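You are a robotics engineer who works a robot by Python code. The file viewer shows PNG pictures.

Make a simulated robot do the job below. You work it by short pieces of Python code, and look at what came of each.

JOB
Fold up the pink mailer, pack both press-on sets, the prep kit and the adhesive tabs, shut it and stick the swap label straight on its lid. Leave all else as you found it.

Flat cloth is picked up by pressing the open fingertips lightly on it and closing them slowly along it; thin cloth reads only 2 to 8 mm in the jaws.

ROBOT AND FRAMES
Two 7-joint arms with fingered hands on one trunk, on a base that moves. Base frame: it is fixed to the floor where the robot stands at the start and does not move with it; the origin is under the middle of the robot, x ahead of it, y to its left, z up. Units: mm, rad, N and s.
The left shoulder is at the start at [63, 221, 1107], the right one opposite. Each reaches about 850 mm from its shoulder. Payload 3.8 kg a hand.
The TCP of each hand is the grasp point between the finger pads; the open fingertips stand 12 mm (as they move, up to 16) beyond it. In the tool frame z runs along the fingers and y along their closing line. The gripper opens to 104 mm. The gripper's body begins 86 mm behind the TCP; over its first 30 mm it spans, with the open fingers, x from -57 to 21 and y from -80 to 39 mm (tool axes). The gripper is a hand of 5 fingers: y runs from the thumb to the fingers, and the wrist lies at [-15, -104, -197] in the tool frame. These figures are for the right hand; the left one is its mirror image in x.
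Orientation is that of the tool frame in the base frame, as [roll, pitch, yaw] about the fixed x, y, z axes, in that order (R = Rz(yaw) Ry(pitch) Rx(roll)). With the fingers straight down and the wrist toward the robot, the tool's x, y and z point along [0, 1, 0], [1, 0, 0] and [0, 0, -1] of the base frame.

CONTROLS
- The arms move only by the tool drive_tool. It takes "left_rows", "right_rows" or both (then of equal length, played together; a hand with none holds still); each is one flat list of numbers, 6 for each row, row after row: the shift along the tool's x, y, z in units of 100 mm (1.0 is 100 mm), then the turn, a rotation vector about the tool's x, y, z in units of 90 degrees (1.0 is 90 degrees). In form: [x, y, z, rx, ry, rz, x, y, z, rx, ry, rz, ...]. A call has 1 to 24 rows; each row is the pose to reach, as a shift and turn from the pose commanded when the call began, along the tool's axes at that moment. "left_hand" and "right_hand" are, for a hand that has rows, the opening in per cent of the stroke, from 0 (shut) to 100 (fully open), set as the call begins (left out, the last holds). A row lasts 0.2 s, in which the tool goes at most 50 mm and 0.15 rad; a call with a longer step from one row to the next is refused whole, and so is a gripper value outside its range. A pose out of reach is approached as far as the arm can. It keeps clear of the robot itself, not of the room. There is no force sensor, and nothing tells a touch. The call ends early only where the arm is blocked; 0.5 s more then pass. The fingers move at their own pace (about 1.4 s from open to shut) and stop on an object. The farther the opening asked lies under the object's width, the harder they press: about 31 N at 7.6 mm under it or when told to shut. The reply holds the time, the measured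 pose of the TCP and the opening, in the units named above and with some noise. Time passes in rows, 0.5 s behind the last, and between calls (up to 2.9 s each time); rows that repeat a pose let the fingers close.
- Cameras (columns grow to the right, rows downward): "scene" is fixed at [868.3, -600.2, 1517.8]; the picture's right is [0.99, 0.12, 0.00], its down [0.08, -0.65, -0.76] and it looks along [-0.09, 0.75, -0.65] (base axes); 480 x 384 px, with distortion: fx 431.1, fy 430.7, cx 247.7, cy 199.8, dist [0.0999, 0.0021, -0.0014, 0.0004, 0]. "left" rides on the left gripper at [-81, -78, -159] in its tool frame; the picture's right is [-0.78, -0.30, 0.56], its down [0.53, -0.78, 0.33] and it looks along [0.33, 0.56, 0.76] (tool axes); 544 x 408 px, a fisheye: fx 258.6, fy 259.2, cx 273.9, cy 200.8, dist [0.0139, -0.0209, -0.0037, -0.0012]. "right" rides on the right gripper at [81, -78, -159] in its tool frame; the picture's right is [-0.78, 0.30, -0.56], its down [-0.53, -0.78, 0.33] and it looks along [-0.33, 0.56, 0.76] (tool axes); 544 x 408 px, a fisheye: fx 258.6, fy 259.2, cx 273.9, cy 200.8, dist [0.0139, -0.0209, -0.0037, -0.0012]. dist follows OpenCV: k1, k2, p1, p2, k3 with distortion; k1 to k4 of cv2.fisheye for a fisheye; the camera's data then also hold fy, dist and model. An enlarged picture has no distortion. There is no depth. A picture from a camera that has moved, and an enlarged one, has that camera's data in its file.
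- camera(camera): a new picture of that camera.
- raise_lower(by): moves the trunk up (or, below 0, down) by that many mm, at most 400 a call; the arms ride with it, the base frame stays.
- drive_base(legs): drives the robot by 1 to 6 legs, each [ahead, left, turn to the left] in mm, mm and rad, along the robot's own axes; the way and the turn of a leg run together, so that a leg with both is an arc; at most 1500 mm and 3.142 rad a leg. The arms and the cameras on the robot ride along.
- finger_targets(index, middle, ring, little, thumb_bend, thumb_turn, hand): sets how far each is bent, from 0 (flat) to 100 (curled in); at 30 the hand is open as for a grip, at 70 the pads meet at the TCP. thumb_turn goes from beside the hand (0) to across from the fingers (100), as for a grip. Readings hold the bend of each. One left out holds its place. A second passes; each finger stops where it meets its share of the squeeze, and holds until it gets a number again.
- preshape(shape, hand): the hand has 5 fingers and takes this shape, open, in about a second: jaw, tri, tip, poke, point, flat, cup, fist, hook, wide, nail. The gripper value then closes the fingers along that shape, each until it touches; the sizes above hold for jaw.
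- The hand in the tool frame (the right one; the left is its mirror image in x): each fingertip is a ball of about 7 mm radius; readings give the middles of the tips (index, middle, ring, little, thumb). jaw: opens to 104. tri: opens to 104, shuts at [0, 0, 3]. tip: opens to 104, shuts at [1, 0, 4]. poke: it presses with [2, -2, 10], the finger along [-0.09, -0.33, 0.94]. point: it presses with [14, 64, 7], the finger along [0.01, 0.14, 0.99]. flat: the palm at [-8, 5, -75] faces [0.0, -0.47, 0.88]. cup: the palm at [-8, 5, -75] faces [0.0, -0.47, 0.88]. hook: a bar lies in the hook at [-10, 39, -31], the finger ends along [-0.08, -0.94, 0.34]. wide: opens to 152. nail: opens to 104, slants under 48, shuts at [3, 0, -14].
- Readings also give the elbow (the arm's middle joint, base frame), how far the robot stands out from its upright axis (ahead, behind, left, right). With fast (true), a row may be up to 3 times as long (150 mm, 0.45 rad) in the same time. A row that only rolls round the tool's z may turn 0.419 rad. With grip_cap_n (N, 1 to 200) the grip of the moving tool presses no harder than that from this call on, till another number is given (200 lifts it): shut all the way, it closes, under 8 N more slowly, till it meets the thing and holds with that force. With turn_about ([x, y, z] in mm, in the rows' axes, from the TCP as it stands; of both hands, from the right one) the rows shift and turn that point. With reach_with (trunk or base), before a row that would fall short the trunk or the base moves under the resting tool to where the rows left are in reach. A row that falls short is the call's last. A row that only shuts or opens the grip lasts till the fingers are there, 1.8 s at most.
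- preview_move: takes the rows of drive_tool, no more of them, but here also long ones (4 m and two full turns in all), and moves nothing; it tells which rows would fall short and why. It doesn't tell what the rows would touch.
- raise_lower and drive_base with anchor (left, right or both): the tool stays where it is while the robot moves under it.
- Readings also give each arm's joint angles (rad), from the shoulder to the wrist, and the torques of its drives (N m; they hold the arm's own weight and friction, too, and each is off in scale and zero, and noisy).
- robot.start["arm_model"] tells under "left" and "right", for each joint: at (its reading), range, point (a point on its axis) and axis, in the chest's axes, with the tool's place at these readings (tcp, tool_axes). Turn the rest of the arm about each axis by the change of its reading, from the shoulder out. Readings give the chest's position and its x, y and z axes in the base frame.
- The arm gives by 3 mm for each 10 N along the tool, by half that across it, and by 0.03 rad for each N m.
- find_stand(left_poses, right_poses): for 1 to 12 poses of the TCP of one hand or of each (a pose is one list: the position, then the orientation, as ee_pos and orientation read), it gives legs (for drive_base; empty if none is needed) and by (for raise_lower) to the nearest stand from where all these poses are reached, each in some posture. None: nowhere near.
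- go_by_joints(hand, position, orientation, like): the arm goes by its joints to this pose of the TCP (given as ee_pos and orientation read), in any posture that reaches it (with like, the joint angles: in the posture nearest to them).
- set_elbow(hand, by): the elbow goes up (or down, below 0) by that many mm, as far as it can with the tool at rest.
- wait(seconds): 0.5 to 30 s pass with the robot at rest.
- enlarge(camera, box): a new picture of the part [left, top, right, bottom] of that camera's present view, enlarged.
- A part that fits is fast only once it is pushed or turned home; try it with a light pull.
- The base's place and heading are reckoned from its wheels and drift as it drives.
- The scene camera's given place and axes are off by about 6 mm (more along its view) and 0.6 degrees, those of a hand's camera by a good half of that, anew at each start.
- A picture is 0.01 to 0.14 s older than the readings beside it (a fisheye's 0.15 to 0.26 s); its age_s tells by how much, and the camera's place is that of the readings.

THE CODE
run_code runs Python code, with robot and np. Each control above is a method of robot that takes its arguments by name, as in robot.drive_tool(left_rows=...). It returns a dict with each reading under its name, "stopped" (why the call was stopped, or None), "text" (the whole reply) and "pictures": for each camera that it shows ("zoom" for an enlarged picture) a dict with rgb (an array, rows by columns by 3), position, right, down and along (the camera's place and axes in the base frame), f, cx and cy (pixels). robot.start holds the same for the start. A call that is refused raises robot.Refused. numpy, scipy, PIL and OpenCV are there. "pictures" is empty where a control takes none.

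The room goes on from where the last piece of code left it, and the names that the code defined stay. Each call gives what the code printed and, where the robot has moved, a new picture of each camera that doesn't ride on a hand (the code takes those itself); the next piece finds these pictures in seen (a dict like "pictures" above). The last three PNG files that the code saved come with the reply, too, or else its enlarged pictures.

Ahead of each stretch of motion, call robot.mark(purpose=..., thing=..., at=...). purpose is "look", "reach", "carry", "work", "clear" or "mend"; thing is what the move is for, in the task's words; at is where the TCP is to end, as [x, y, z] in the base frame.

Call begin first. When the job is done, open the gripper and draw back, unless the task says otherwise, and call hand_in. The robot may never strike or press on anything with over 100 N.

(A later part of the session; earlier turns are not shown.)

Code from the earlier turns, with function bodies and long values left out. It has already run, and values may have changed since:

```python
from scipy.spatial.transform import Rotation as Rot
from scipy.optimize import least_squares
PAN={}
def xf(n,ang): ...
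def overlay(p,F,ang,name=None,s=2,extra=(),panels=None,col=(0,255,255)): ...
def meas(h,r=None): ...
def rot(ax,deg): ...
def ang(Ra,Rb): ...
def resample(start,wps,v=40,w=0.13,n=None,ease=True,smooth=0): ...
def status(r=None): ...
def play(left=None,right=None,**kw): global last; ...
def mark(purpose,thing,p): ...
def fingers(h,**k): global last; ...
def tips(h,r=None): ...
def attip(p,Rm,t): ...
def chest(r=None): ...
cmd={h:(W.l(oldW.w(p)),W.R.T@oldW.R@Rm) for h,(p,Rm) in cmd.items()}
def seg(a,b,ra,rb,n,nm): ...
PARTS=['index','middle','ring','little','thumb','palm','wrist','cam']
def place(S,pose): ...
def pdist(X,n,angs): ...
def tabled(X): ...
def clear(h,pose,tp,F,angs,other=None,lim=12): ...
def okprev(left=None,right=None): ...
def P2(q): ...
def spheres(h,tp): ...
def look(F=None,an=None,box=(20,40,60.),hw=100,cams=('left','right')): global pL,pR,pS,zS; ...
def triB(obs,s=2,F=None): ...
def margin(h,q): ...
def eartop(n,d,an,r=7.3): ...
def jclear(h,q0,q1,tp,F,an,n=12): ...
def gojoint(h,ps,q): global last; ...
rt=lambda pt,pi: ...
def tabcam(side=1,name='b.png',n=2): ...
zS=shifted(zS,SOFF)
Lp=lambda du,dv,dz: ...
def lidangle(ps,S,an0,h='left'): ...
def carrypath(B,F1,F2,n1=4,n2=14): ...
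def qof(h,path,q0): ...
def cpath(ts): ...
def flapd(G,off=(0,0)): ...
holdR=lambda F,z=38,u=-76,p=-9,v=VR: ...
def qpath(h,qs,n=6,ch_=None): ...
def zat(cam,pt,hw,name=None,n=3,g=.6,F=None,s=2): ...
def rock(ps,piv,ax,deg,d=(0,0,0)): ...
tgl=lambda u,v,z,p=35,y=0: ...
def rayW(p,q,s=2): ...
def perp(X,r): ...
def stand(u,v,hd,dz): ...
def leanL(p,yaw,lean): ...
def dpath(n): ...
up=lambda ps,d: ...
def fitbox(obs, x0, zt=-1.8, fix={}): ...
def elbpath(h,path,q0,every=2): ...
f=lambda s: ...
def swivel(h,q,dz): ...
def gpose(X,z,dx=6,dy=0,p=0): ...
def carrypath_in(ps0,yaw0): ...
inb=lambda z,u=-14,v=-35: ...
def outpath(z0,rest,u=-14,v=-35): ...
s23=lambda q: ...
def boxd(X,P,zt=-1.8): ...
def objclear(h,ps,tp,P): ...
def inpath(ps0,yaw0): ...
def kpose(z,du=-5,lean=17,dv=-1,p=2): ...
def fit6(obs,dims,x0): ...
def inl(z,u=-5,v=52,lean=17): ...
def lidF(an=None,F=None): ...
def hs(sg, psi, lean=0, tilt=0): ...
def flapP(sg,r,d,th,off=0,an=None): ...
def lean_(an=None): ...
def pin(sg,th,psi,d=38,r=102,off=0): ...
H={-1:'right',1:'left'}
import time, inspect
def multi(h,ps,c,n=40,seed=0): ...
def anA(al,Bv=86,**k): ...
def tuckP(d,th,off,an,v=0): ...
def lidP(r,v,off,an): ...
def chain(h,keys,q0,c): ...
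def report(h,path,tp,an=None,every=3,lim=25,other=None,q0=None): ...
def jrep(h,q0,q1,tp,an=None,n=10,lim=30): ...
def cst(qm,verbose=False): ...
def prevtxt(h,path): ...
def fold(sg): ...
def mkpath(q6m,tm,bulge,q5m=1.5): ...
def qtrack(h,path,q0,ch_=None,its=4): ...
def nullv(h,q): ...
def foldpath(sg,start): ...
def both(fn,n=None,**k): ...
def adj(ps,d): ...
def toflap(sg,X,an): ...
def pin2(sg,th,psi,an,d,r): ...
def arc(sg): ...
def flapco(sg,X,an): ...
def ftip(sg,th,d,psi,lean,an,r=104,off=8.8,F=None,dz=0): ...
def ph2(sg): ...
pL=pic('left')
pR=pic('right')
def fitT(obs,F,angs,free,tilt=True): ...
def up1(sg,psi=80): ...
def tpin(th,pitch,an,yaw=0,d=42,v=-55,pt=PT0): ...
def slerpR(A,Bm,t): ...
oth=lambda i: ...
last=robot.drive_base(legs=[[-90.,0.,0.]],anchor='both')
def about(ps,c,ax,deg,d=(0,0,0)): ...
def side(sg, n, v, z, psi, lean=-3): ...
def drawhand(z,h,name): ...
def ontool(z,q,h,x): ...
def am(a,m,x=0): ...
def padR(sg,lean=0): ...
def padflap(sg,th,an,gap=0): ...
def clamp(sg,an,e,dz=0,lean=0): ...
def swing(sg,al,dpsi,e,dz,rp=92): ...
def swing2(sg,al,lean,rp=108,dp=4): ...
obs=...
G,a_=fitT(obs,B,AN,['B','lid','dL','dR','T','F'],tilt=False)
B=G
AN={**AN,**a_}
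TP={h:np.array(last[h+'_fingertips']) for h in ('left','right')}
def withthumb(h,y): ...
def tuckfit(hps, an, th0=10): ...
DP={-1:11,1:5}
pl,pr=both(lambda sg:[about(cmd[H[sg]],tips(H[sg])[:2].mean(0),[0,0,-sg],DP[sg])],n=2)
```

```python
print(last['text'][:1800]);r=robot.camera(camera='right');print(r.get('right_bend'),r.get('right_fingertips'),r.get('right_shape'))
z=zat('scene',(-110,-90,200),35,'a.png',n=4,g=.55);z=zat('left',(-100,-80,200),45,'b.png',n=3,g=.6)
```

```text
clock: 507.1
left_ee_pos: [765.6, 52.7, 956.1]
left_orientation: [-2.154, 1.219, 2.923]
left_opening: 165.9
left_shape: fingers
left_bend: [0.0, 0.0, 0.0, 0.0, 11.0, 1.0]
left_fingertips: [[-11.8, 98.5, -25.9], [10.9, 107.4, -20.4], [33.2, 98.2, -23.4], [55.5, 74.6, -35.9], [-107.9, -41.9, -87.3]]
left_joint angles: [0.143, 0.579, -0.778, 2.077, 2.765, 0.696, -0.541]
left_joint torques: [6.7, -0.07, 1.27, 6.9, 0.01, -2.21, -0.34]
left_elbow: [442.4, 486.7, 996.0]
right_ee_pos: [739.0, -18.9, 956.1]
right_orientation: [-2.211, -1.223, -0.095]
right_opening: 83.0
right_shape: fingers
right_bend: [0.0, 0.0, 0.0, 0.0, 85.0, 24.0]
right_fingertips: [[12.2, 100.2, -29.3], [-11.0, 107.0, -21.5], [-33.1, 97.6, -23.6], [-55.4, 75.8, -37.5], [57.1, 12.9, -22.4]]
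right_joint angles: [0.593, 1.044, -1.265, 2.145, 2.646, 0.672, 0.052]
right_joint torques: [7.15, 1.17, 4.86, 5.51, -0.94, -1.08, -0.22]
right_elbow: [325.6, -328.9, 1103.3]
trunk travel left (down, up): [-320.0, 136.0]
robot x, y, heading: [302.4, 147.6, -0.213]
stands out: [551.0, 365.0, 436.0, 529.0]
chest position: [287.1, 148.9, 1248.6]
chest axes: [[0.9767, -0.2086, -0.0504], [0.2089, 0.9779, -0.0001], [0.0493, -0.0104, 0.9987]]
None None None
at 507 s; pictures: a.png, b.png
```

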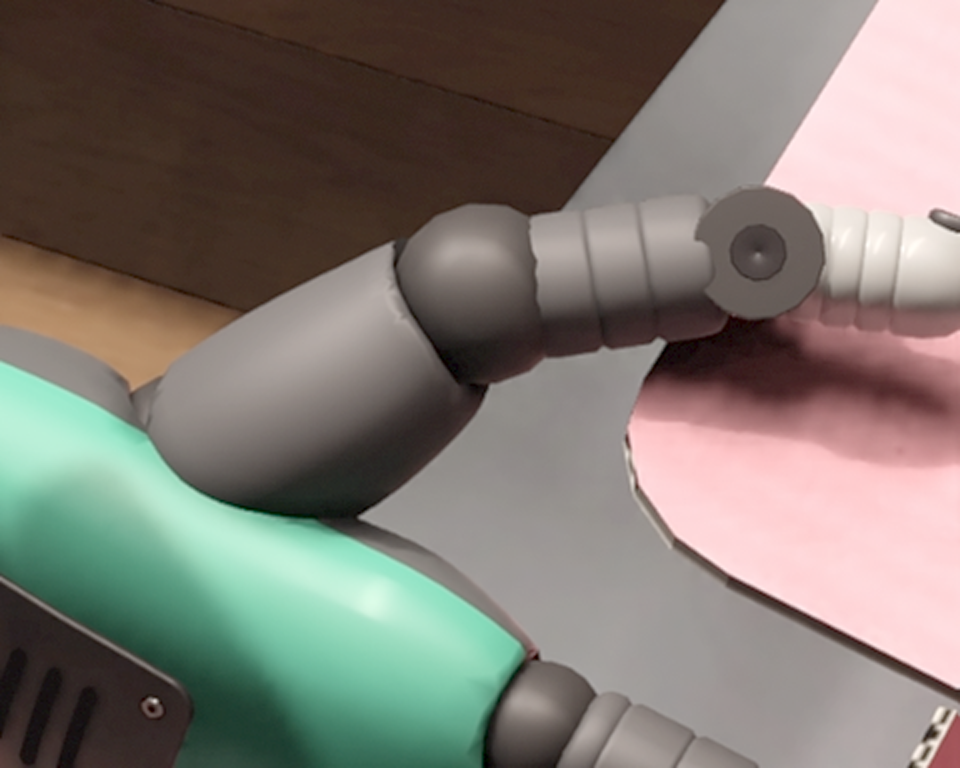

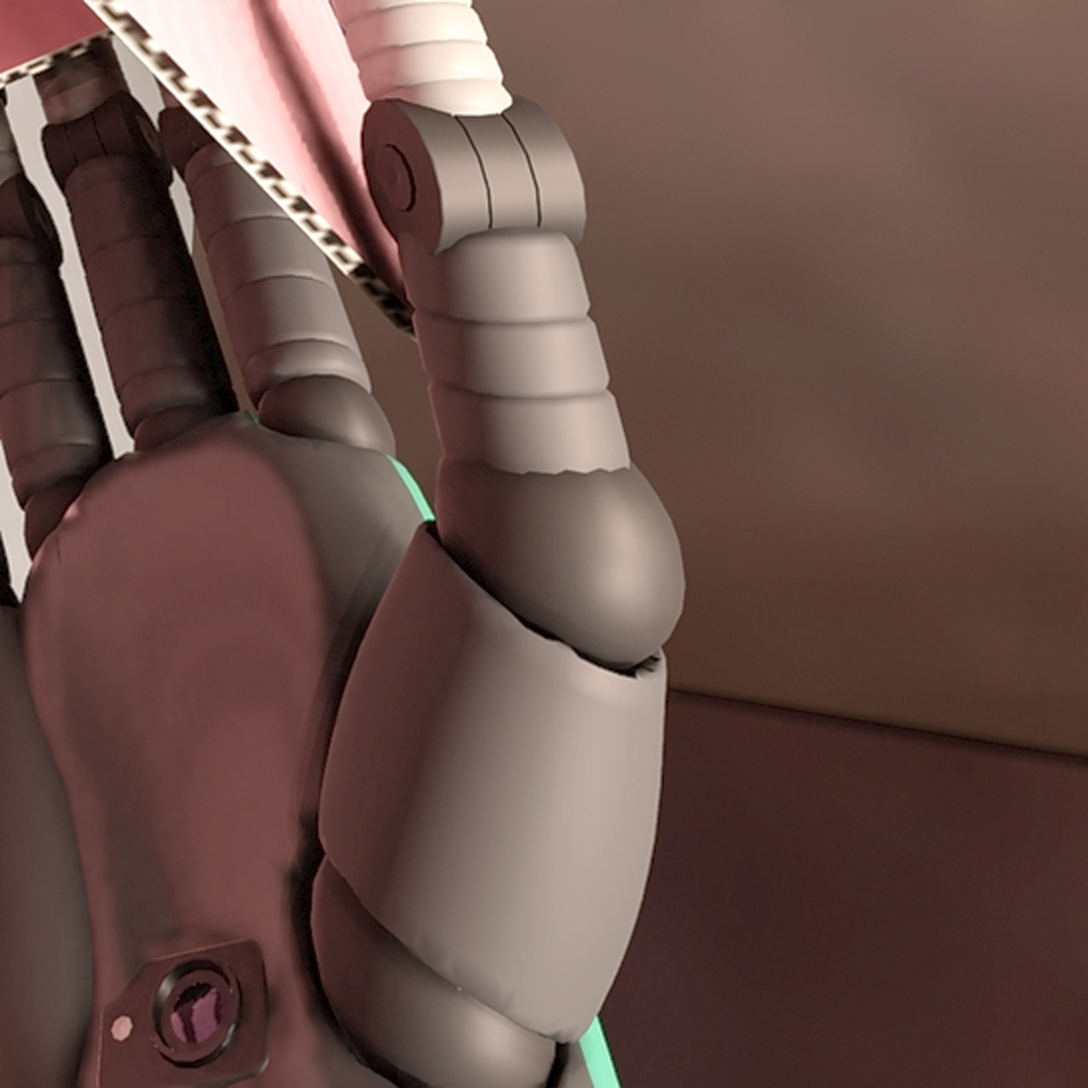

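```python
fingers('left',thumb_bend=74,thumb_turn=100);print(B.l(tips('left')).round().tolist(),B.l(tips('right')).round().tolist(),last['right_bend'])
look(an={**AN,'T':30},hw=110,box=(-10,0,120))
```

```text
[0.0, 0.0, 0.0, 0.0, 80.0, 31.0] [[-11.5, 98.6, -27.2], [10.9, 107.4, -20.4], [33.2, 98.2, -23.4], [55.5, 74.6, -35.9], [-66.4, 3.2, -21.3]] None
[[-1.0, 114.0, 141.0], [1.0, 113.0, 117.0], [-15.0, 111.0, 99.0], [-48.0, 109.0, 87.0], [-56.0, 58.0, 219.0]] [[-11.0, -113.0, 144.0], [-9.0, -111.0, 119.0], [-25.0, -108.0, 101.0], [-57.0, -110.0, 89.0], [-62.0, -65.0, 212.0]] [0.0, 0.0, 0.0, 0.0, 83.0, 25.0]
at 508 s; pictures: scene, s.png, l.png, r.png
```

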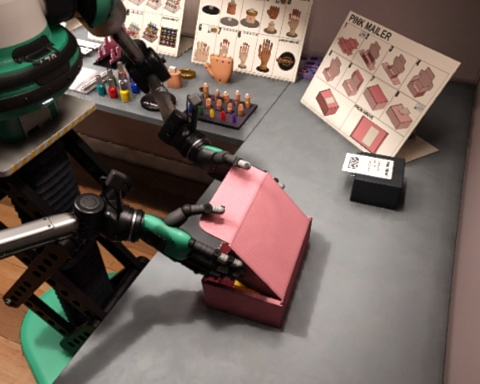

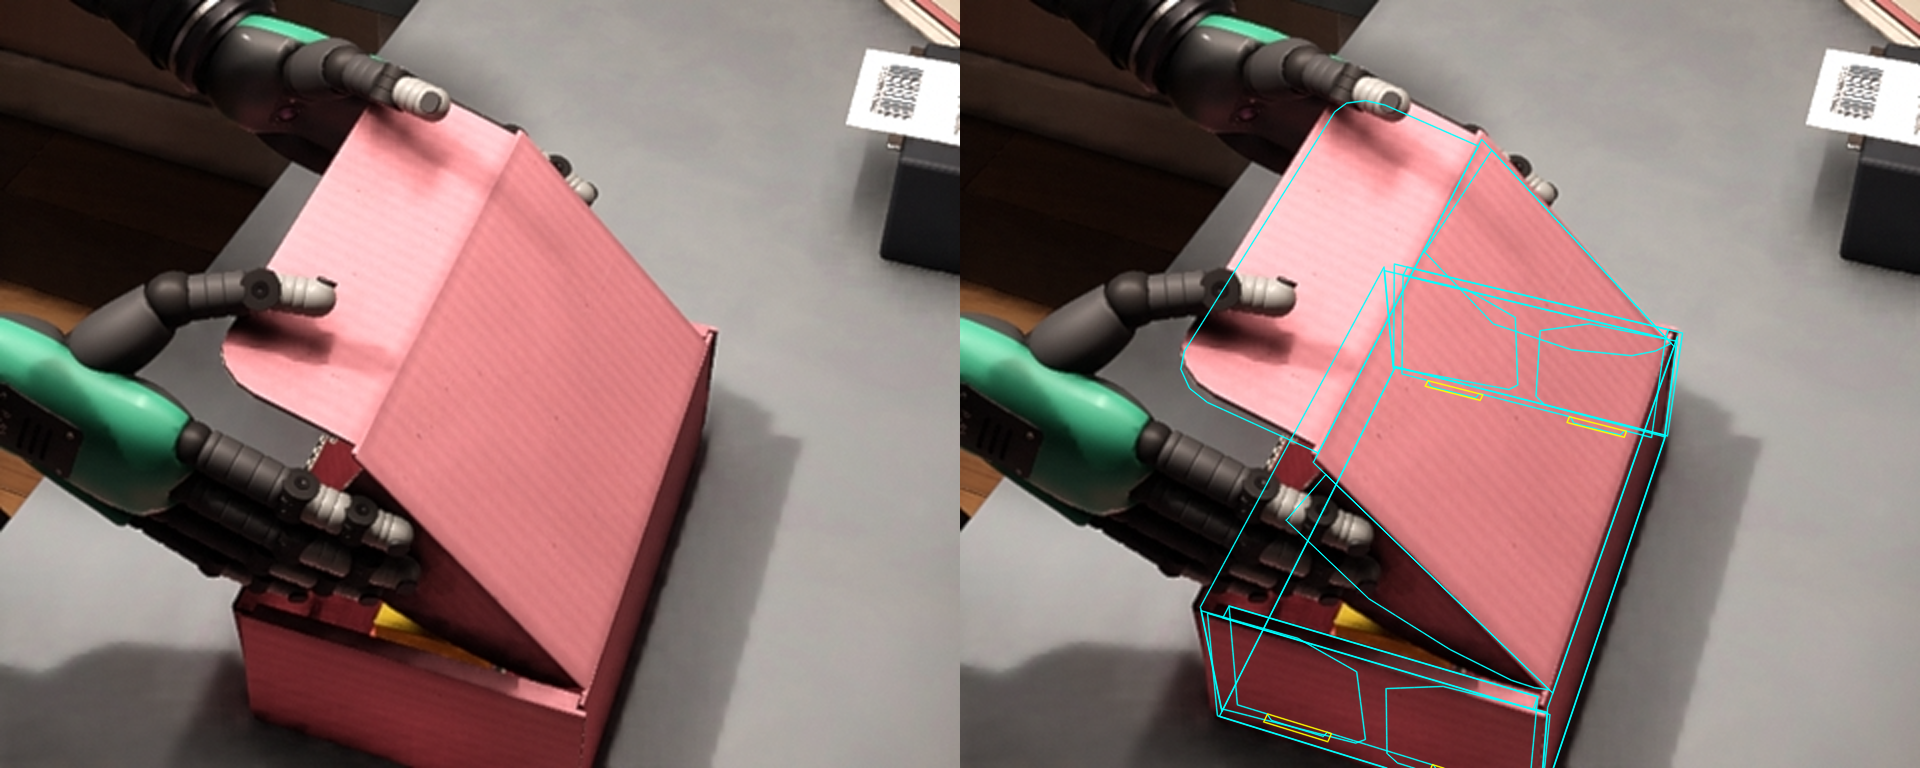

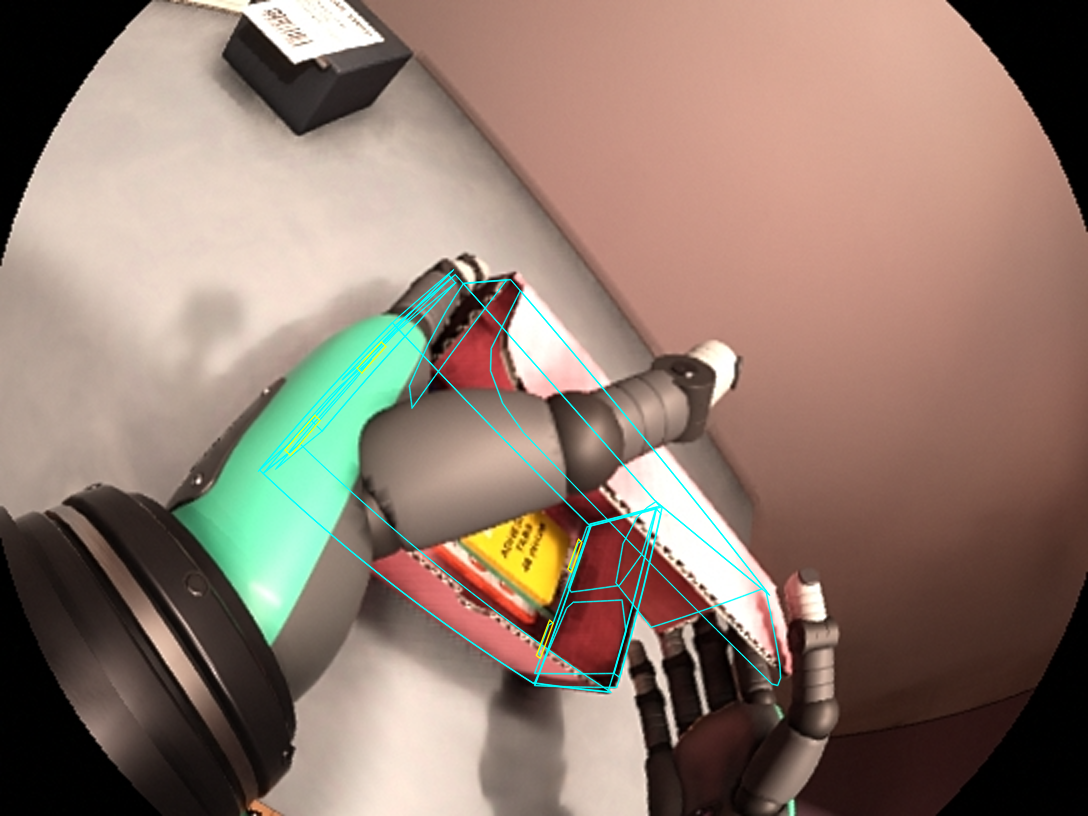

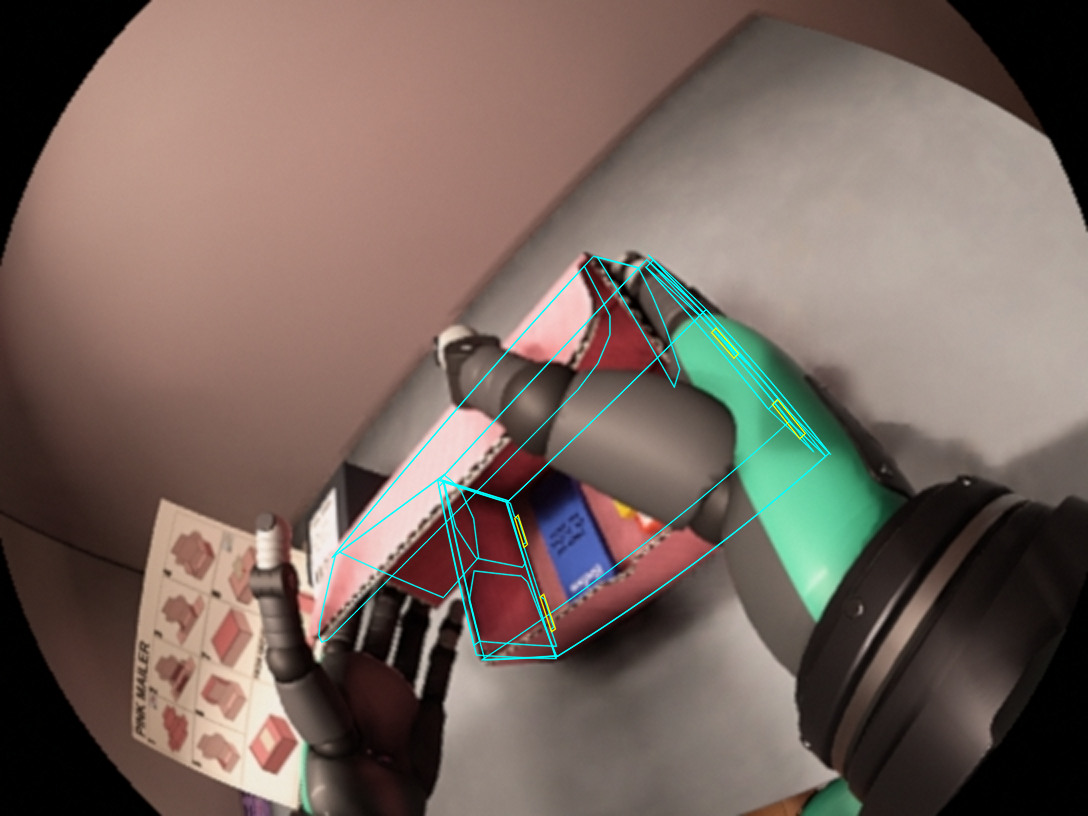

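```python
def totool(h,Xb): p,Rm=meas(h);return ((B.w(Xb)-p)@Rm).round(1)
for h,cam,pts in (('right',pL,[((167,293),(820,716)),((260,291),(815,631)),((322,295),(806,590)),((95,350),(775,790))]),('left',pR,[((325,68),(290,662)),((385,87),(273,583)),((432,103),(270,535)),((285,65),(335,735))])):
    for a,b in pts:
        X,r=triB([(zS,a),(cam,b)]);print(h,X,r,totool(h,X))
    print(last[h+'_fingertips'][4])
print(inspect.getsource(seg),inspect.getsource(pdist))
```

```text
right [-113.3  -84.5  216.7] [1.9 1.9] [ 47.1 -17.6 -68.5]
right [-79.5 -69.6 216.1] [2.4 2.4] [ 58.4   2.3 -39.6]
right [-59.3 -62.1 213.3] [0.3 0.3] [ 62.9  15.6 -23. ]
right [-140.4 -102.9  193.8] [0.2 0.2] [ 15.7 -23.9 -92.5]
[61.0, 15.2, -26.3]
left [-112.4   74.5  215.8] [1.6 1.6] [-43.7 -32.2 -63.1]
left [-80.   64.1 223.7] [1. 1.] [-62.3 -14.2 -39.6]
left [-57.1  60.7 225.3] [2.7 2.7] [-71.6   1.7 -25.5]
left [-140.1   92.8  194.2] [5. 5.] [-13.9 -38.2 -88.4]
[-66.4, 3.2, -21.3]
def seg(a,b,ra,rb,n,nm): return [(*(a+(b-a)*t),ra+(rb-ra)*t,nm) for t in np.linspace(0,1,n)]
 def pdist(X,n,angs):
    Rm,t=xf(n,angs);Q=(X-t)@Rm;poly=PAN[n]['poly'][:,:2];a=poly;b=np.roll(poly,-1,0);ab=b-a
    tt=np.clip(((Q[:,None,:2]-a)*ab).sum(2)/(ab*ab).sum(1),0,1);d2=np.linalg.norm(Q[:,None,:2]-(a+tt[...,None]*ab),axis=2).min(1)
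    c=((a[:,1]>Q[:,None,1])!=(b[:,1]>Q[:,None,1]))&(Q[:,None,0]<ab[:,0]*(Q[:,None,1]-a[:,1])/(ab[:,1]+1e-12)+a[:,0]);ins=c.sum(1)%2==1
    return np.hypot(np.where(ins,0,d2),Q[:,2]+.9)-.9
at 508 s; pictures: none, as the robot has not moved
```

```python
TP={h:np.array(last[h+'_fingertips']) for h in ('left','right')}
THB={'right':np.array([[12,-28,-92],[46,-18,-69],[57,2,-41],[60.5,14.5,-25.]]),'left':np.array([[-12,-32,-90],[-43,-28,-64],[-59,-10,-38],[-67,3,-22.]])}
def SPH(h):
    S=spheres(h,TP[h]);S=S[S[:,4]!=4];b,m,ip,t=THB[h]
    return np.vstack([S,np.array(seg(b,m,14,12.5,5,4)+seg(m,ip,11,9.2,7,4)[1:]+seg(ip,t,8.6,8,5,4)[1:])])
SS={h:SPH(h) for h in TP}
def clr(h,ps,an,lim=10,S=None,F=None):
    S=SS[h] if S is None else S;X=place(S,ps);Xl=(F or B).l(X);o=[]
    for n in list(PAN)+['table']:
        d=(tabled(X) if n=='table' else pdist(Xl,n,an))-S[:,3]
        for k in range(8):
            m=d[S[:,4]==k].min()
            if m<lim: o.append((m,n,PARTS[k]))
    return ' '.join('%s/%s:%.0f'%(b,c[:3],a) for a,b,c in sorted(o))
def tuckgap(h,ps,an):
    S=SS[h][SS[h][:,4]==4];X=B.l(place(S,ps));Rm,t=xf('T',an);l=(X-t)@Rm;d=pdist(X,'T',an)
    ins=(l[:,0]<358.6)&(l[:,0]>292)&(abs(l[:,1])<100)&(l[:,2]>-.9);d=np.where(ins,-d-1.8,d)-S[:,3];i=d.argmin();return d[i],l[i,0]-292.3,l[-1,0]-292.3
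for h in TP: print(h,clr(h,meas(h),AN,12),tuckgap(h,meas(h),AN))
A0=dict(AN);base={h:meas(h) for h in TP};I0={h:tips(h)[0] for h in TP}
def tolid(X,an): o,Rm=lidF(an);return (B.l(X)-o)@Rm
IL={h:tolid(I0[h],A0) for h in TP};print(IL)
def rolled(sg,al,phi,dpsi,dlean,dn=0):
    h=H[sg];a=anA(al,A0['B']);o,Rm=lidF(a);c=B.w(o+Rm@(IL[h]+[0,0,dn]))
    Rr=B.R@rot('y',-dlean)@rot('z',-sg*dpsi)@rot('x',sg*phi)@B.R.T
    return (c+Rr@(base[h][0]-I0[h]),Rr@base[h][1])
for al,th in ((44,50),(42,70),(37,85),(32,97),(28,104),(23,102)):
    a=anA(al,A0['B'],T=th,dL=90,dR=90)
    for sg in (-1,1):
        h=H[sg]
        for dl in (0,12):
            phis=np.arange(0,110,1.);g=[tuckgap(h,rolled(sg,al,p,0,dl),a) for p in phis];i=int(np.argmax(np.array(g)[:,0]<0));ps=rolled(sg,al,phis[i],0,dl)
            q=qtrack(h,resample(base[h],[ps]),last[h+'_joint angles'])[-1]
            print(al,th,h[0],dl,'phi',phis[i],'d',np.round(g[i][1:]),q[3:].round(2),clr(h,ps,a,6))
```

```text
left dL/ind:-2 lid/ind:-0 dL/mid:1 sL/lit:4 dL/rin:4 iL/lit:5 T/thu:7 oL/lit:8 eFL/lit:9 (np.float64(6.746495141157512), np.float64(75.06180227815156), np.float64(41.15785293025698))
right dR/ind:-2 dR/mid:1 lid/ind:3 sR/lit:6 T/thu:6 dR/rin:6 iR/lit:6 oR/lit:9 eFR/lit:11 (np.float64(5.670242357361531), np.float64(73.34302034696748), np.float64(43.95130380176079))
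{'left': array([100.93174498, 114.17692681,   5.46830796]), 'right': array([ 109.35227448, -113.0663949 ,   10.1280902 ])}
44 50 r 0 phi 28.0 d [32. 32.] [ 2.16  2.86  0.99 -0.49] dR/ind:-7 T/ind:-7 T/thu:-1 dR/mid:2 T/pal:2 lid/ind:3
44 50 r 12 phi 20.0 d [41. 41.] [ 2.03  2.37  0.86 -0.15] dR/ind:-7 T/thu:-1 dR/mid:-1 dR/rin:3 lid/ind:3 oR/lit:4 sR/lit:4
44 50 l 0 phi 30.0 d [26. 26.] [ 2.04  2.75  1.06 -0.9 ] T/ind:-8 dL/ind:-8 T/pal:-5 lid/ind:-0 T/thu:-0 dL/mid:2
44 50 l 12 phi 20.0 d [68. 36.] [ 1.93  2.33  0.72 -0.6 ] dL/ind:-7 T/thu:-1 lid/ind:-0 dL/mid:0 oL/lit:2 sL/lit:2 dL/rin:3 eFL/lit:6
42 70 r 0 phi 37.0 d [31. 31.] [ 2.15  2.87  1.1  -0.62] T/ind:-8 dR/ind:-8 T/thu:-0 lid/ind:3 dR/mid:4 T/mid:5
42 70 r 12 phi 31.0 d [37. 37.] [ 2.03  2.44  0.99 -0.35] T/ind:-8 dR/ind:-8 T/thu:-0 dR/mid:1 lid/ind:3
42 70 l 0 phi 37.0 d [24. 24.] [ 2.02  2.72  1.13 -0.98] T/ind:-9 dL/ind:-9 T/thu:-0 lid/ind:-0 dL/mid:3 T/mid:4
42 70 l 12 phi 32.0 d [32. 32.] [ 1.91  2.33  0.87 -0.75] dL/ind:-9 T/ind:-9 T/thu:-1 lid/ind:-0 T/pal:2 dL/mid:2
37 85 r 0 phi 47.0 d [33. 33.] [ 2.12  2.86  1.21 -0.75] T/ind:-9 dR/ind:-9 T/thu:-0 lid/ind:3 dR/mid:6 T/mid:6
37 85 r 12 phi 42.0 d [38. 38.] [ 2.    2.47  1.12 -0.52] dR/ind:-8 T/ind:-8 T/thu:-1 lid/ind:3 dR/mid:4 T/mid:6
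37 85 l 0 phi 44.0 d [24. 24.] [ 2.    2.67  1.19 -1.05] T/ind:-9 dL/ind:-9 T/thu:-1 lid/ind:-0 dL/mid:4 T/mid:6
37 85 l 12 phi 39.0 d [30. 30.] [ 1.89  2.3   0.95 -0.82] dL/ind:-9 T/ind:-8 lid/ind:-0 T/thu:-0 dL/mid:3 T/mid:5
32 97 r 0 phi 60.0 d [43. 43.] [ 2.08  2.83  1.35 -0.91] dR/ind:-9 T/ind:-7 T/thu:-0 lid/ind:3
32 97 r 12 phi 52.0 d [42. 42.] [ 1.96  2.47  1.23 -0.66] dR/ind:-9 T/ind:-7 T/thu:-1 lid/ind:3 dR/mid:6
32 97 l 0 phi 51.0 d [27. 27.] [ 1.97  2.63  1.25 -1.12] dL/ind:-9 T/ind:-8 lid/ind:-0 T/thu:-0 dL/mid:4
32 97 l 12 phi 47.0 d [32. 32.] [ 1.85  2.26  1.04 -0.9 ] dL/ind:-10 T/ind:-8 T/thu:-1 lid/ind:-0 dL/mid:4 T/mid:6
28 104 r 0 phi 79.0 d [65. 65.] [ 2.    2.78  1.54 -1.13] T/ind:-10 dR/ind:-8 T/thu:-0 F/thu:-0 lid/ind:3
28 104 r 12 phi 62.0 d [51. 51.] [ 1.91  2.47  1.34 -0.79] dR/ind:-9 T/ind:-8 T/thu:-0 lid/ind:3
28 104 l 0 phi 61.0 d [38. 38.] [ 1.92  2.57  1.34 -1.22] T/ind:-10 dL/ind:-9 T/thu:-0 lid/ind:-0 dL/mid:5
28 104 l 12 phi 53.0 d [36. 36.] [ 1.81  2.23  1.1  -0.95] dL/ind:-9 T/ind:-9 T/thu:-0 lid/ind:-0 dL/mid:4
23 102 r 0 phi 0.0 d [-41. -41.] [2.1  2.46 0.67 0.16] iR/rin:-9 dR/rin:-8 sR/rin:-8 dR/mid:-7 F/lit:-6 dR/ind:-5 F/rin:-3 eFR/lit:-3 eFR/rin:-3 oR/rin:-1 sR/mid:-0 iR/lit:0 iR/mid:0 T/rin:1 oR/lit:1 T/mid:2 T/ind:2 lid/ind:3 oR/mid:4
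23 102 r 12 phi 64.0 d [50. 50.] [ 1.88  2.45  1.35 -0.8 ] dR/ind:-9 T/ind:-8 T/thu:-0 F/thu:2 lid/ind:3
23 102 l 0 phi 63.0 d [38. 38.] [ 1.9   2.54  1.34 -1.22] T/ind:-10 dL/ind:-9 lid/ind:-1 T/thu:-0 dL/mid:6
23 102 l 12 phi 54.0 d [34. 34.] [ 1.79  2.21  1.1  -0.94] T/ind:-9 dL/ind:-9 T/thu:-0 lid/ind:-0 dL/mid:5 oL/rin:5
at 508 s; pictures: none, as the robot has not moved
```

```python
def pen(sg,ps,a):
    h=H[sg];S=SS[h];Xl=B.l(place(S,ps));k=S[:,4];fl='dL' if sg>0 else 'dR';s='L' if sg>0 else 'R';o=[]
    tipd=np.linalg.norm(S[:,:3]-TP[h][0],axis=1)
    dT=pdist(Xl,'T',a)-S[:,3];o.append(np.maximum(4-dT[k!=4],0))
    dF=pdist(Xl,fl,a)-S[:,3];o.append(np.maximum(-1-dF[(tipd>22)&(k!=4)],0))
    for n in ('s'+s,'o'+s,'F'): o.append(np.maximum(5-(pdist(Xl,n,a)-S[:,3])[k!=4],0))
    return np.concatenate(o)
KEY=[(44,45,45),(43,62,45),(40,77,44),(36,89,43),(32,98,42),(28,105,41),(23,104,40)]
SOL={}
for sg in (-1,1):
    h=H[sg];x=np.array([12.,5,5]);prev=base[h];q=np.array(last[h+'_joint angles']);SOL[sg]=[]
    for al,th,dt in KEY:
        a=anA(al,A0['B'],T=th,dL=92,dR=92);x0=x.copy()
        def rf(x):
            ps=rolled(sg,al,*x);Rm,t=xf('T',a);l=(B.l(place(SS[h][-1:],ps))[0]-t)@Rm
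            g=tuckgap(h,ps,a)[0] if th<60 else -l[2]-1.8-8
            return np.r_[2*g,.12*(l[0]-292.3-dt),.6*pen(sg,ps,a),.06*(x-x0),.03*(x[2]-10)]
        x=least_squares(rf,x0+[8,2,0],diff_step=1e-2,x_scale=10).x;ps=rolled(sg,al,*x);q=qtrack(h,resample(prev,[ps]),q)[-1];prev=ps;SOL[sg].append((al,th,x.copy()))
        print(h[0],al,th,x.round(),'gap,d',np.round(tuckgap(h,ps,a)),'v',B.l(place(SS[h][-1:],ps))[0].round(),q[3:].round(2),clr(h,ps,a,6))
```

```text
r 44 45 [19. 11.  7.] gap,d [ 0. 50. 50.] v [-80. -54. 183.] [ 2.09  2.51  0.59 -0.19] dR/ind:-4 T/thu:0 dR/mid:2 lid/ind:3
r 43 62 [30. 13.  9.] gap,d [ 0. 53. 53.] v [-85. -50. 164.] [ 2.07  2.47  0.66 -0.35] dR/ind:-4 T/thu:0 lid/ind:3
r 40 77 [39. 15. 15.] gap,d [ 0. 59. 59.] v [-89. -47. 139.] [ 1.99  2.26  0.75 -0.38] dR/ind:-4 T/thu:0 lid/ind:3 T/ind:4
r 36 89 [42. 15. 29.] gap,d [ 0. 66. 66.] v [-90. -47. 112.] [ 1.74  1.8   0.89 -0.14] dR/ind:-4 T/thu:0 lid/ind:3 T/ind:3
r 32 98 [43. 15. 42.] gap,d [ 2. 72. 72.] v [-87. -46.  88.] [1.44 1.52 1.08 0.04] table/wri:-22 dR/ind:-4 T/thu:2 lid/ind:3 T/ind:3 table/pal:4 oR/mid:6
r 28 105 [59. 18. 38.] gap,d [ 8. 80. 80.] v [-81. -49.  65.] [ 1.47  1.61  1.09 -0.29] table/wri:-21 F/thu:-8 dR/ind:-4 T/ind:2 lid/ind:3 F/ind:4 table/pal:6
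r 23 104 [73. 19. 29.] gap,d [12. 85. 85.] v [-82. -55.  48.] [ 1.59  1.78  1.08 -0.65] F/thu:-6 table/wri:-4 dR/ind:-4 T/ind:2 F/ind:3 lid/ind:3 oR/ind:5 eFR/ind:6
l 44 45 [17.  9. 10.] gap,d [ 0. 67. 47.] v [-77.  47. 186.] [ 1.99  2.51  0.56 -0.64] dL/ind:-3 lid/ind:-0 T/thu:0 dL/mid:3 oL/lit:6
l 43 62 [28. 11. 14.] gap,d [ 0. 49. 49.] v [-82.  40. 165.] [ 1.95  2.39  0.59 -0.73] dL/ind:-3 lid/ind:-0 T/thu:0
l 40 77 [37. 13. 17.] gap,d [ 0. 54. 54.] v [-86.  37. 142.] [ 1.9   2.23  0.62 -0.77] dL/ind:-3 lid/ind:-0 T/thu:0 T/ind:4
l 36 89 [42. 14. 26.] gap,d [ 0. 61. 61.] v [-88.  36. 115.] [ 1.73  1.73  0.6  -0.49] dL/ind:-3 lid/ind:-0 T/thu:0 T/ind:4
l 32 98 [45. 14. 36.] gap,d [ 0. 69. 69.] v [-85.  36.  91.] [ 1.5   1.34  0.75 -0.19] dL/ind:-3 lid/ind:-0 table/wri:0 T/thu:0 T/ind:4
l 28 105 [56. 17. 36.] gap,d [ 6. 78. 78.] v [-81.  38.  68.] [ 1.45  1.31  0.8  -0.36] table/wri:-11 F/thu:-9 dL/ind:-3 lid/ind:-0 T/ind:2 F/ind:4 T/thu:6 oL/ind:6
l 23 104 [68. 18. 29.] gap,d [ 9. 82. 82.] v [-82.  42.  51.] [ 1.54  1.44  0.75 -0.69] F/thu:-7 dL/ind:-3 table/wri:-1 lid/ind:-0 T/ind:2 F/ind:3 oL/ind:5 eFL/ind:6 sL/ind:6
at 508 s; pictures: none, as the robot has not moved
```

```python
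KF={-1:[(44.3,(10,6,3)),(44,(19,11,7)),(43.2,(30,13,9)),(42,(36,14,11))],1:[(44.3,(9,5,5)),(44,(17,9,10)),(43.2,(28,11,14)),(42,(34.5,12,15))]}
dcm={h:(cmd[h][0]-base[h][0],cmd[h][1]@base[h][1].T) for h in TP}   # keep the squeeze: command minus measured
def withsq(h,ps): return (ps[0]+dcm[h][0],dcm[h][1]@ps[1])
pl,pr=both(lambda sg:[withsq(H[sg],rolled(sg,al,*x)) for al,x in KF[sg]],w=.11)
aX=anA(42,A0['B'],T=70,dL=93,dR=93)
for sg in (-1,1): ps=rolled(sg,42,*KF[sg][-1][1]);print(clr(H[sg],ps,aX,8),np.round(tuckgap(H[sg],ps,aX)))
if okprev(pl,pr):
    mark('work','pink mailer tuck flap',pr[-1][0]);play(pl,pr);status();ch=chest();AN=aX
    print(B.l(tips('left')).round().tolist(),B.l(tips('right')).round().tolist());look(hw=110,box=(-10,0,110))
```

```text
dR/ind:-4 T/thu:-1 lid/ind:3 T/ind:4 [-1. 55. 55.]
T/thu:-3 dL/ind:-3 lid/ind:-0 T/ind:6 [-3. 52. 52.]
left pos [ 9.3 79.4 84.8] err [-0.2  1.3  1.3] roterr [-0.3  0.2  0.3] open 105.5 q [ 0.14  0.63 -0.87  1.93  2.33  0.62 -0.78]
right pos [ -2.  -41.9  87.6] err [-0.1  0.6  1.6] roterr [ 0.7  0.2 -0.4] open 82.8 q [ 0.64  1.05 -1.42  2.05  2.42  0.7  -0.41]
t 510.4 stopped None
[[-6.0, 116.0, 135.0], [4.0, 119.0, 114.0], [-5.0, 136.0, 99.0], [-32.0, 148.0, 80.0], [-90.0, 31.0, 155.0]] [[-14.0, -111.0, 134.0], [-5.0, -120.0, 118.0], [-15.0, -134.0, 100.0], [-42.0, -150.0, 85.0], [-85.0, -47.0, 157.0]]
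at 511 s; pictures: scene, s.png, l.png, r.png
```

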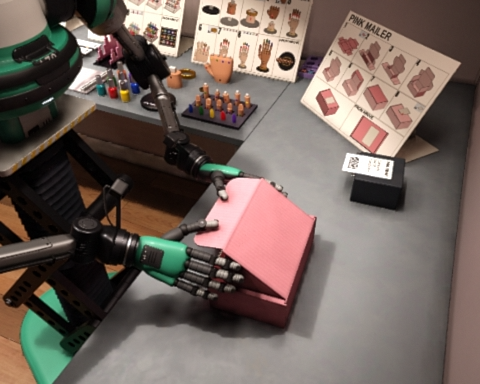

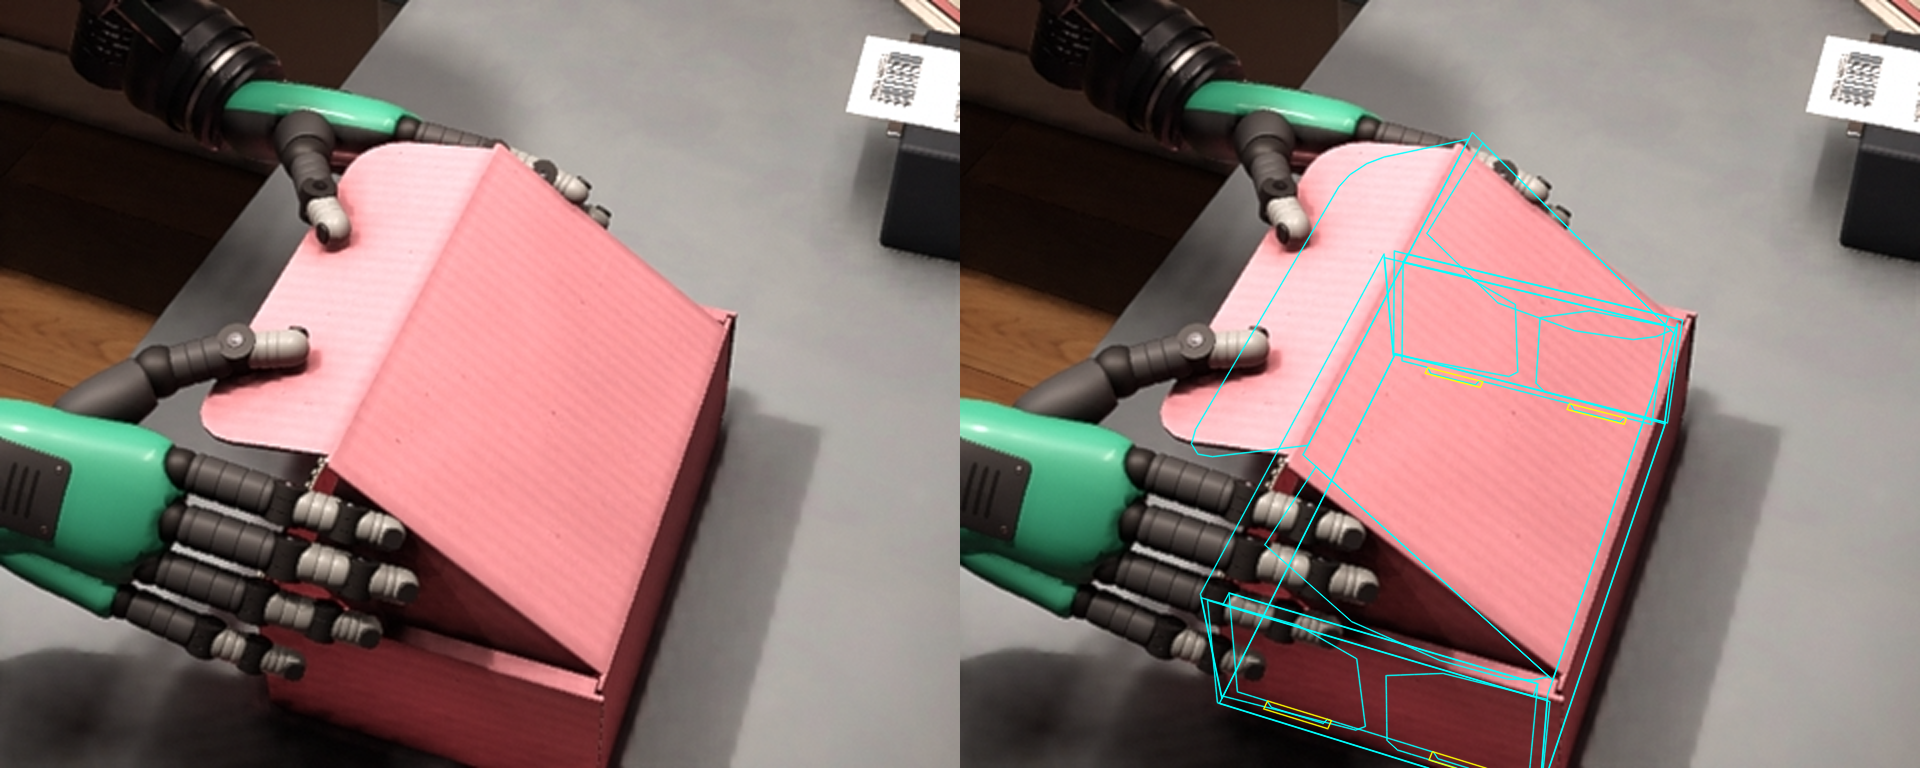

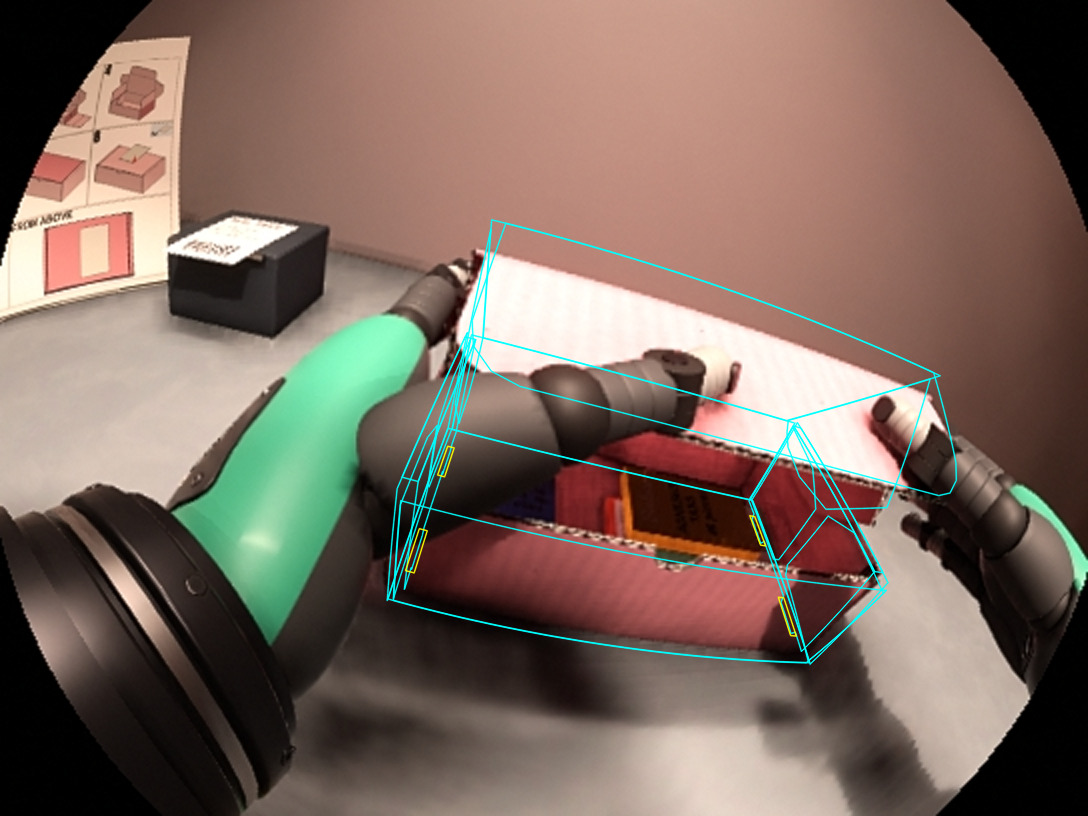

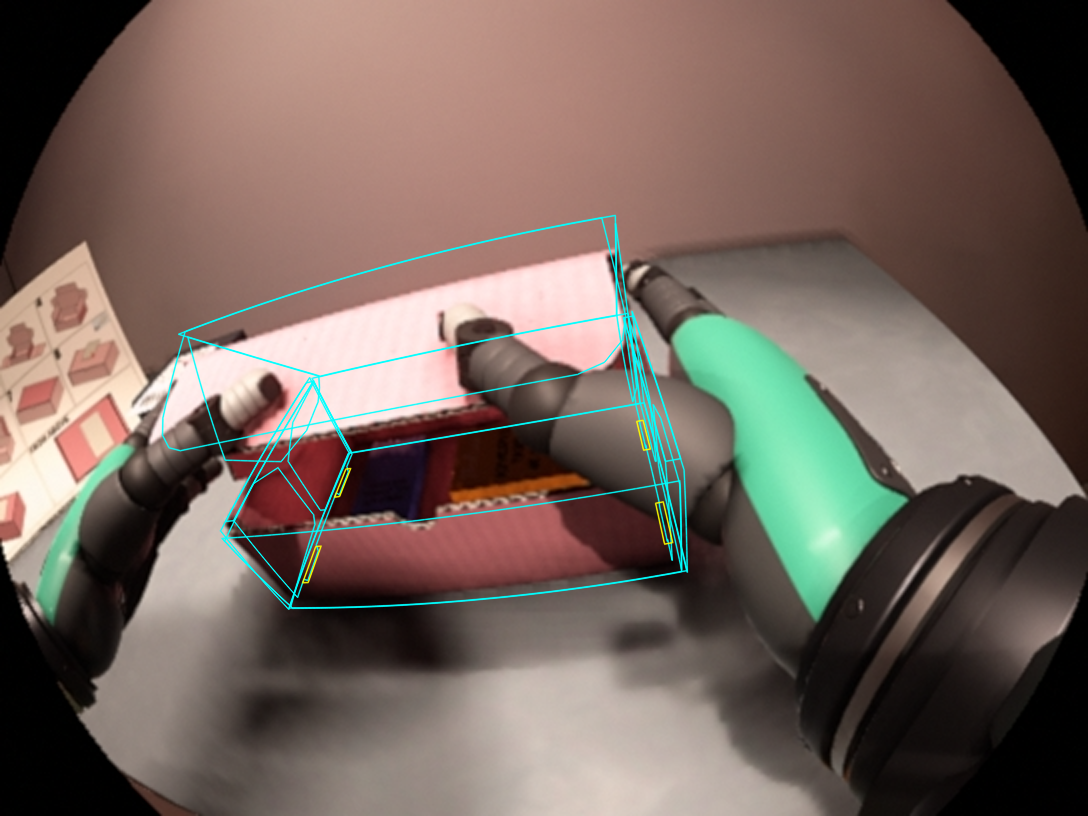

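```python
obs=[(zS,'B',(148.3,115.5),P2((737,314))),(zS,'B',(148.3,-115.5),P2((600,690))),
(zS,'lid',(292.3,108),P2((500,144))),(zS,'lid',(292.3,-108),P2((327,463))),(zS,'T',(358.6,84),P2((343,174))),(zS,'T',(358.6,-84),P2((202,405))),
(pL,'lid',(292.3,108),P2((476,251))),(pL,'lid',(292.3,-108),P2((931,396))),(pL,'dR',(262.9,-171.1),P2((874,523))),(pL,'base',(-74.5,-118.5),P2((806,650))),(pL,'F',(-147.5,-115.7),P2((884,581))),(pL,'F',(-147.5,0),P2((680,553))),
(pR,'lid',(292.3,-108),P2((614,252))),(pR,'dL',(262.9,171.1),P2((233,478))),(pR,'F',(-147.5,115.7),P2((226,534))),(pR,'base',(-74.5,118.5),P2((297,597))),(pR,'F',(-147.5,0),P2((417,512)))]
G,a_=fitT(obs,B,AN,['B','lid','dL','dR','T','F'],tilt=True)
G,a_=fitT(obs,B,AN,['B','lid','dL','dR','T','F'],tilt=False);B=G;AN={**AN,**a_};print(180-AN['B']-AN['lid'])
TP={h:np.array(last[h+'_fingertips']) for h in ('left','right')};print(TP['left'][4],TP['right'][4])
for h in TP: print(h,clr(h,meas(h),AN,10),np.round(tuckgap(h,meas(h),AN)),tolid(tips(h)[0],AN).round(),B.l(tips(h)[4]).round())
overlay(pL,B,AN,'l.png');overlay(pR,B,AN,'r.png')
```

```text
pose [96.7 23.2] 1.7 tilt 2.3 dS [ 2.   1.1 -1.9] {'B': 88.9, 'lid': 55.8, 'dL': 87.2, 'dR': 87.4, 'T': 44.8, 'F': 84.9} res [3.  1.9 2.2 1.8 4.5 1.7 1.5 2.8 0.3 1.  1.9 1.9 2.7 2.  1.7 3.6 1.9]
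pose [96.6 23. ] 1.8 tilt 0.0 dS [ 4.2  0.3 -4.4] {'B': 91.1, 'lid': 53.9, 'dL': 85.9, 'dR': 86.1, 'T': 47.0, 'F': 82.6} res [5.7 0.1 1.2 1.4 5.4 2.2 2.5 3.1 0.3 0.9 1.7 2.3 2.5 1.1 1.5 3.3 1.6]
35.0012541918393
[-73.   -2.9 -23.1] [ 63.2  17.4 -28.6]
left dL/ind:-5 T/thu:-5 lid/ind:-4 T/ind:5 dL/mid:6 [-5. 48. 48.] [107. 116.   1.] [-99.  31. 155.]
right dR/ind:-7 lid/ind:-5 T/thu:-3 T/ind:2 dR/mid:4 [-3. 51. 51.] [ 114. -111.    7.] [-95. -48. 157.]
at 511 s; pictures: l.png, r.png
```

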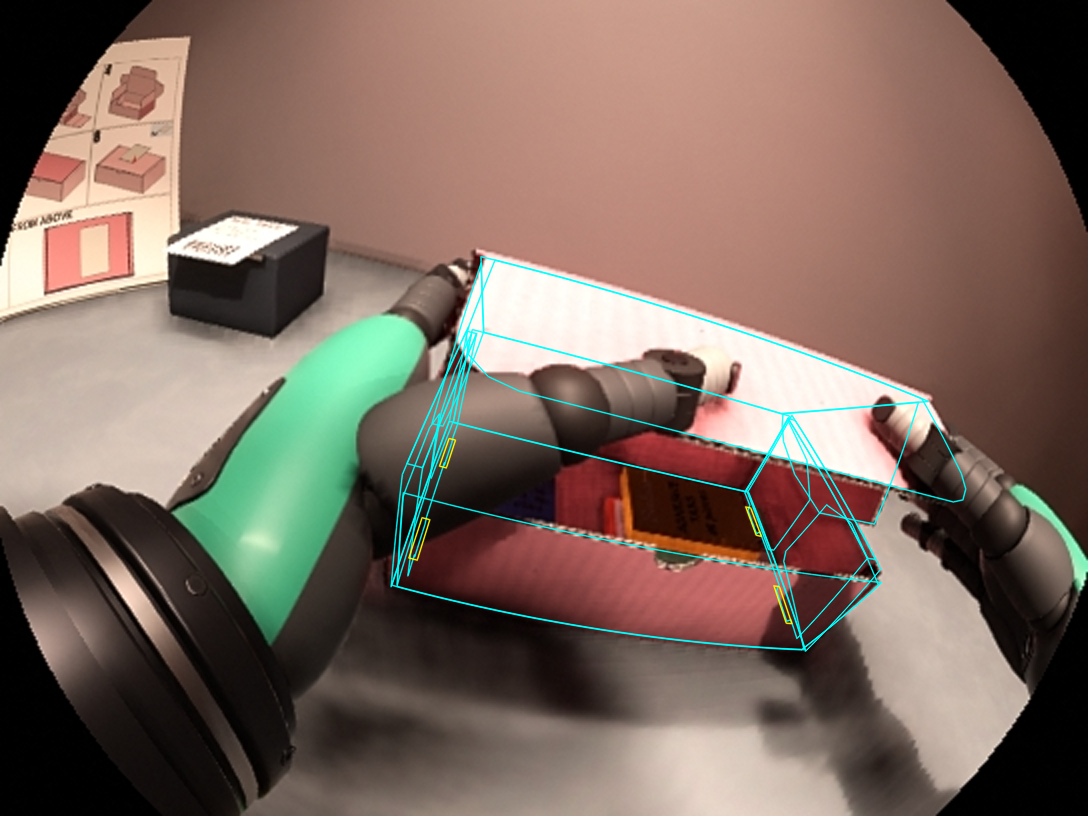

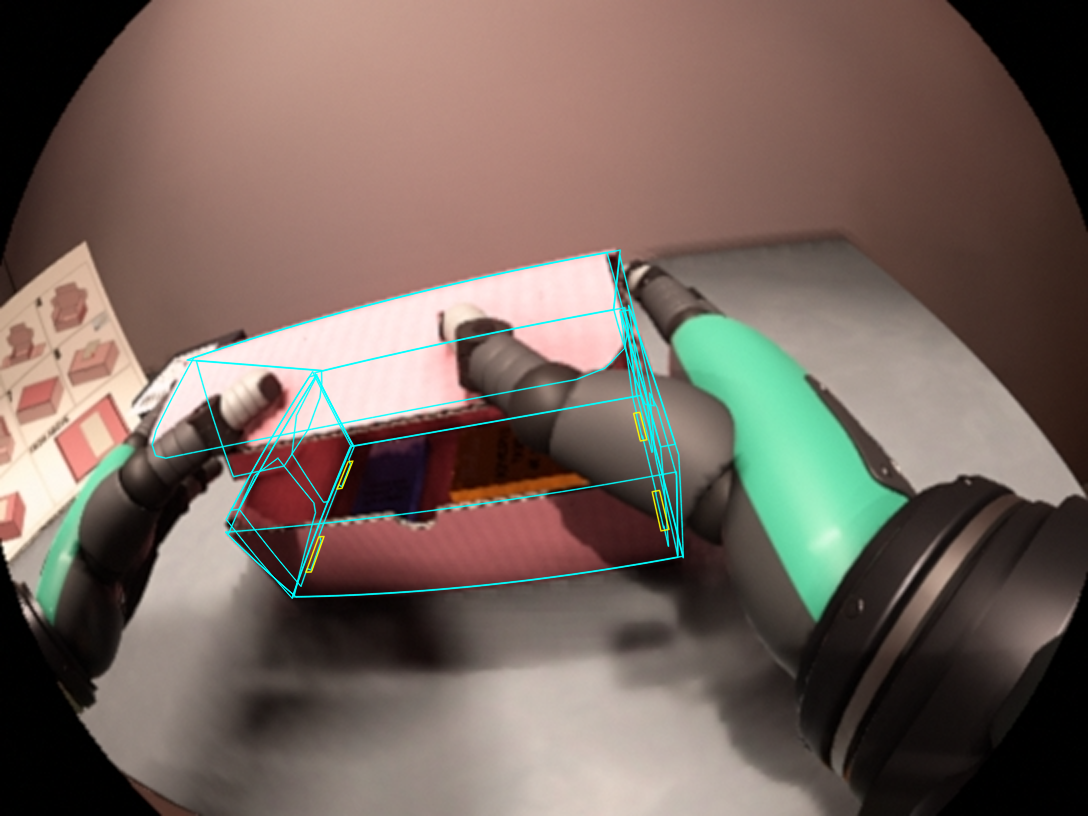

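```python
AN={**AN,'B':89,'lid':55.5,'T':46,'F':85,'dL':88,'dR':88}
AX=np.array([am(1,0),am(0,1)])
def hpose(sg,eta,dip,phi):
    # flat fingers: heading eta inward, dip below level, rolled phi toward palm-down
    return B.R@rot('z',-sg*eta)@rot('y',dip)@rot('x',sg*phi)@hs(sg,50,0)
def hang(sg,Rm):
    so=least_squares(lambda x:Rot.from_matrix(hpose(sg,*x)@Rm.T).as_rotvec(),[10,10,40]);return so.x.round(1)
for sg in (-1,1): print(hang(sg,cmd[H[sg]][1]))
def thumbat(sg,p,Rm,tip=None): return attip(B.w(np.array(p,float)),Rm,THB[H[sg]][3] if tip is None else tip)
res=[]
for eta in (45,55,65,75):
    for dip in (10,20,30,40):
        for phi in (40,55,70,85):
            ps=thumbat(1,[84.5,-50,63],hpose(1,eta,dip,phi));S=SS['left'];X=place(S,ps);Xl=B.l(X);nt=np.linalg.norm(S[:,:3]-THB['left'][3],axis=1)>16
            c=min(min((pdist(Xl,n,AN)-S[:,3])[nt].min() for n in ('B','lid','dL','sL','oL','T')),(tabled(X)-S[:,3]).min())
            if c>3:
                Q=qtrack('left',resample(cmd['left'],[adj(ps,[-60,40,90]),ps]),last['left_joint angles'])
                res.append((round(np.degrees(ang(ps[1],cmd['left'][1]))),eta,dip,phi,round(c),round(min(margin('left',q) for q in Q),2),Q[-1].round(2).tolist()))
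for r_ in sorted(res)[:22]: print(r_)
```

```text
[ 9.4 10.7 38.9]
[ 7.5  6.1 36. ]
at 511 s; pictures: none, as the robot has not moved
```

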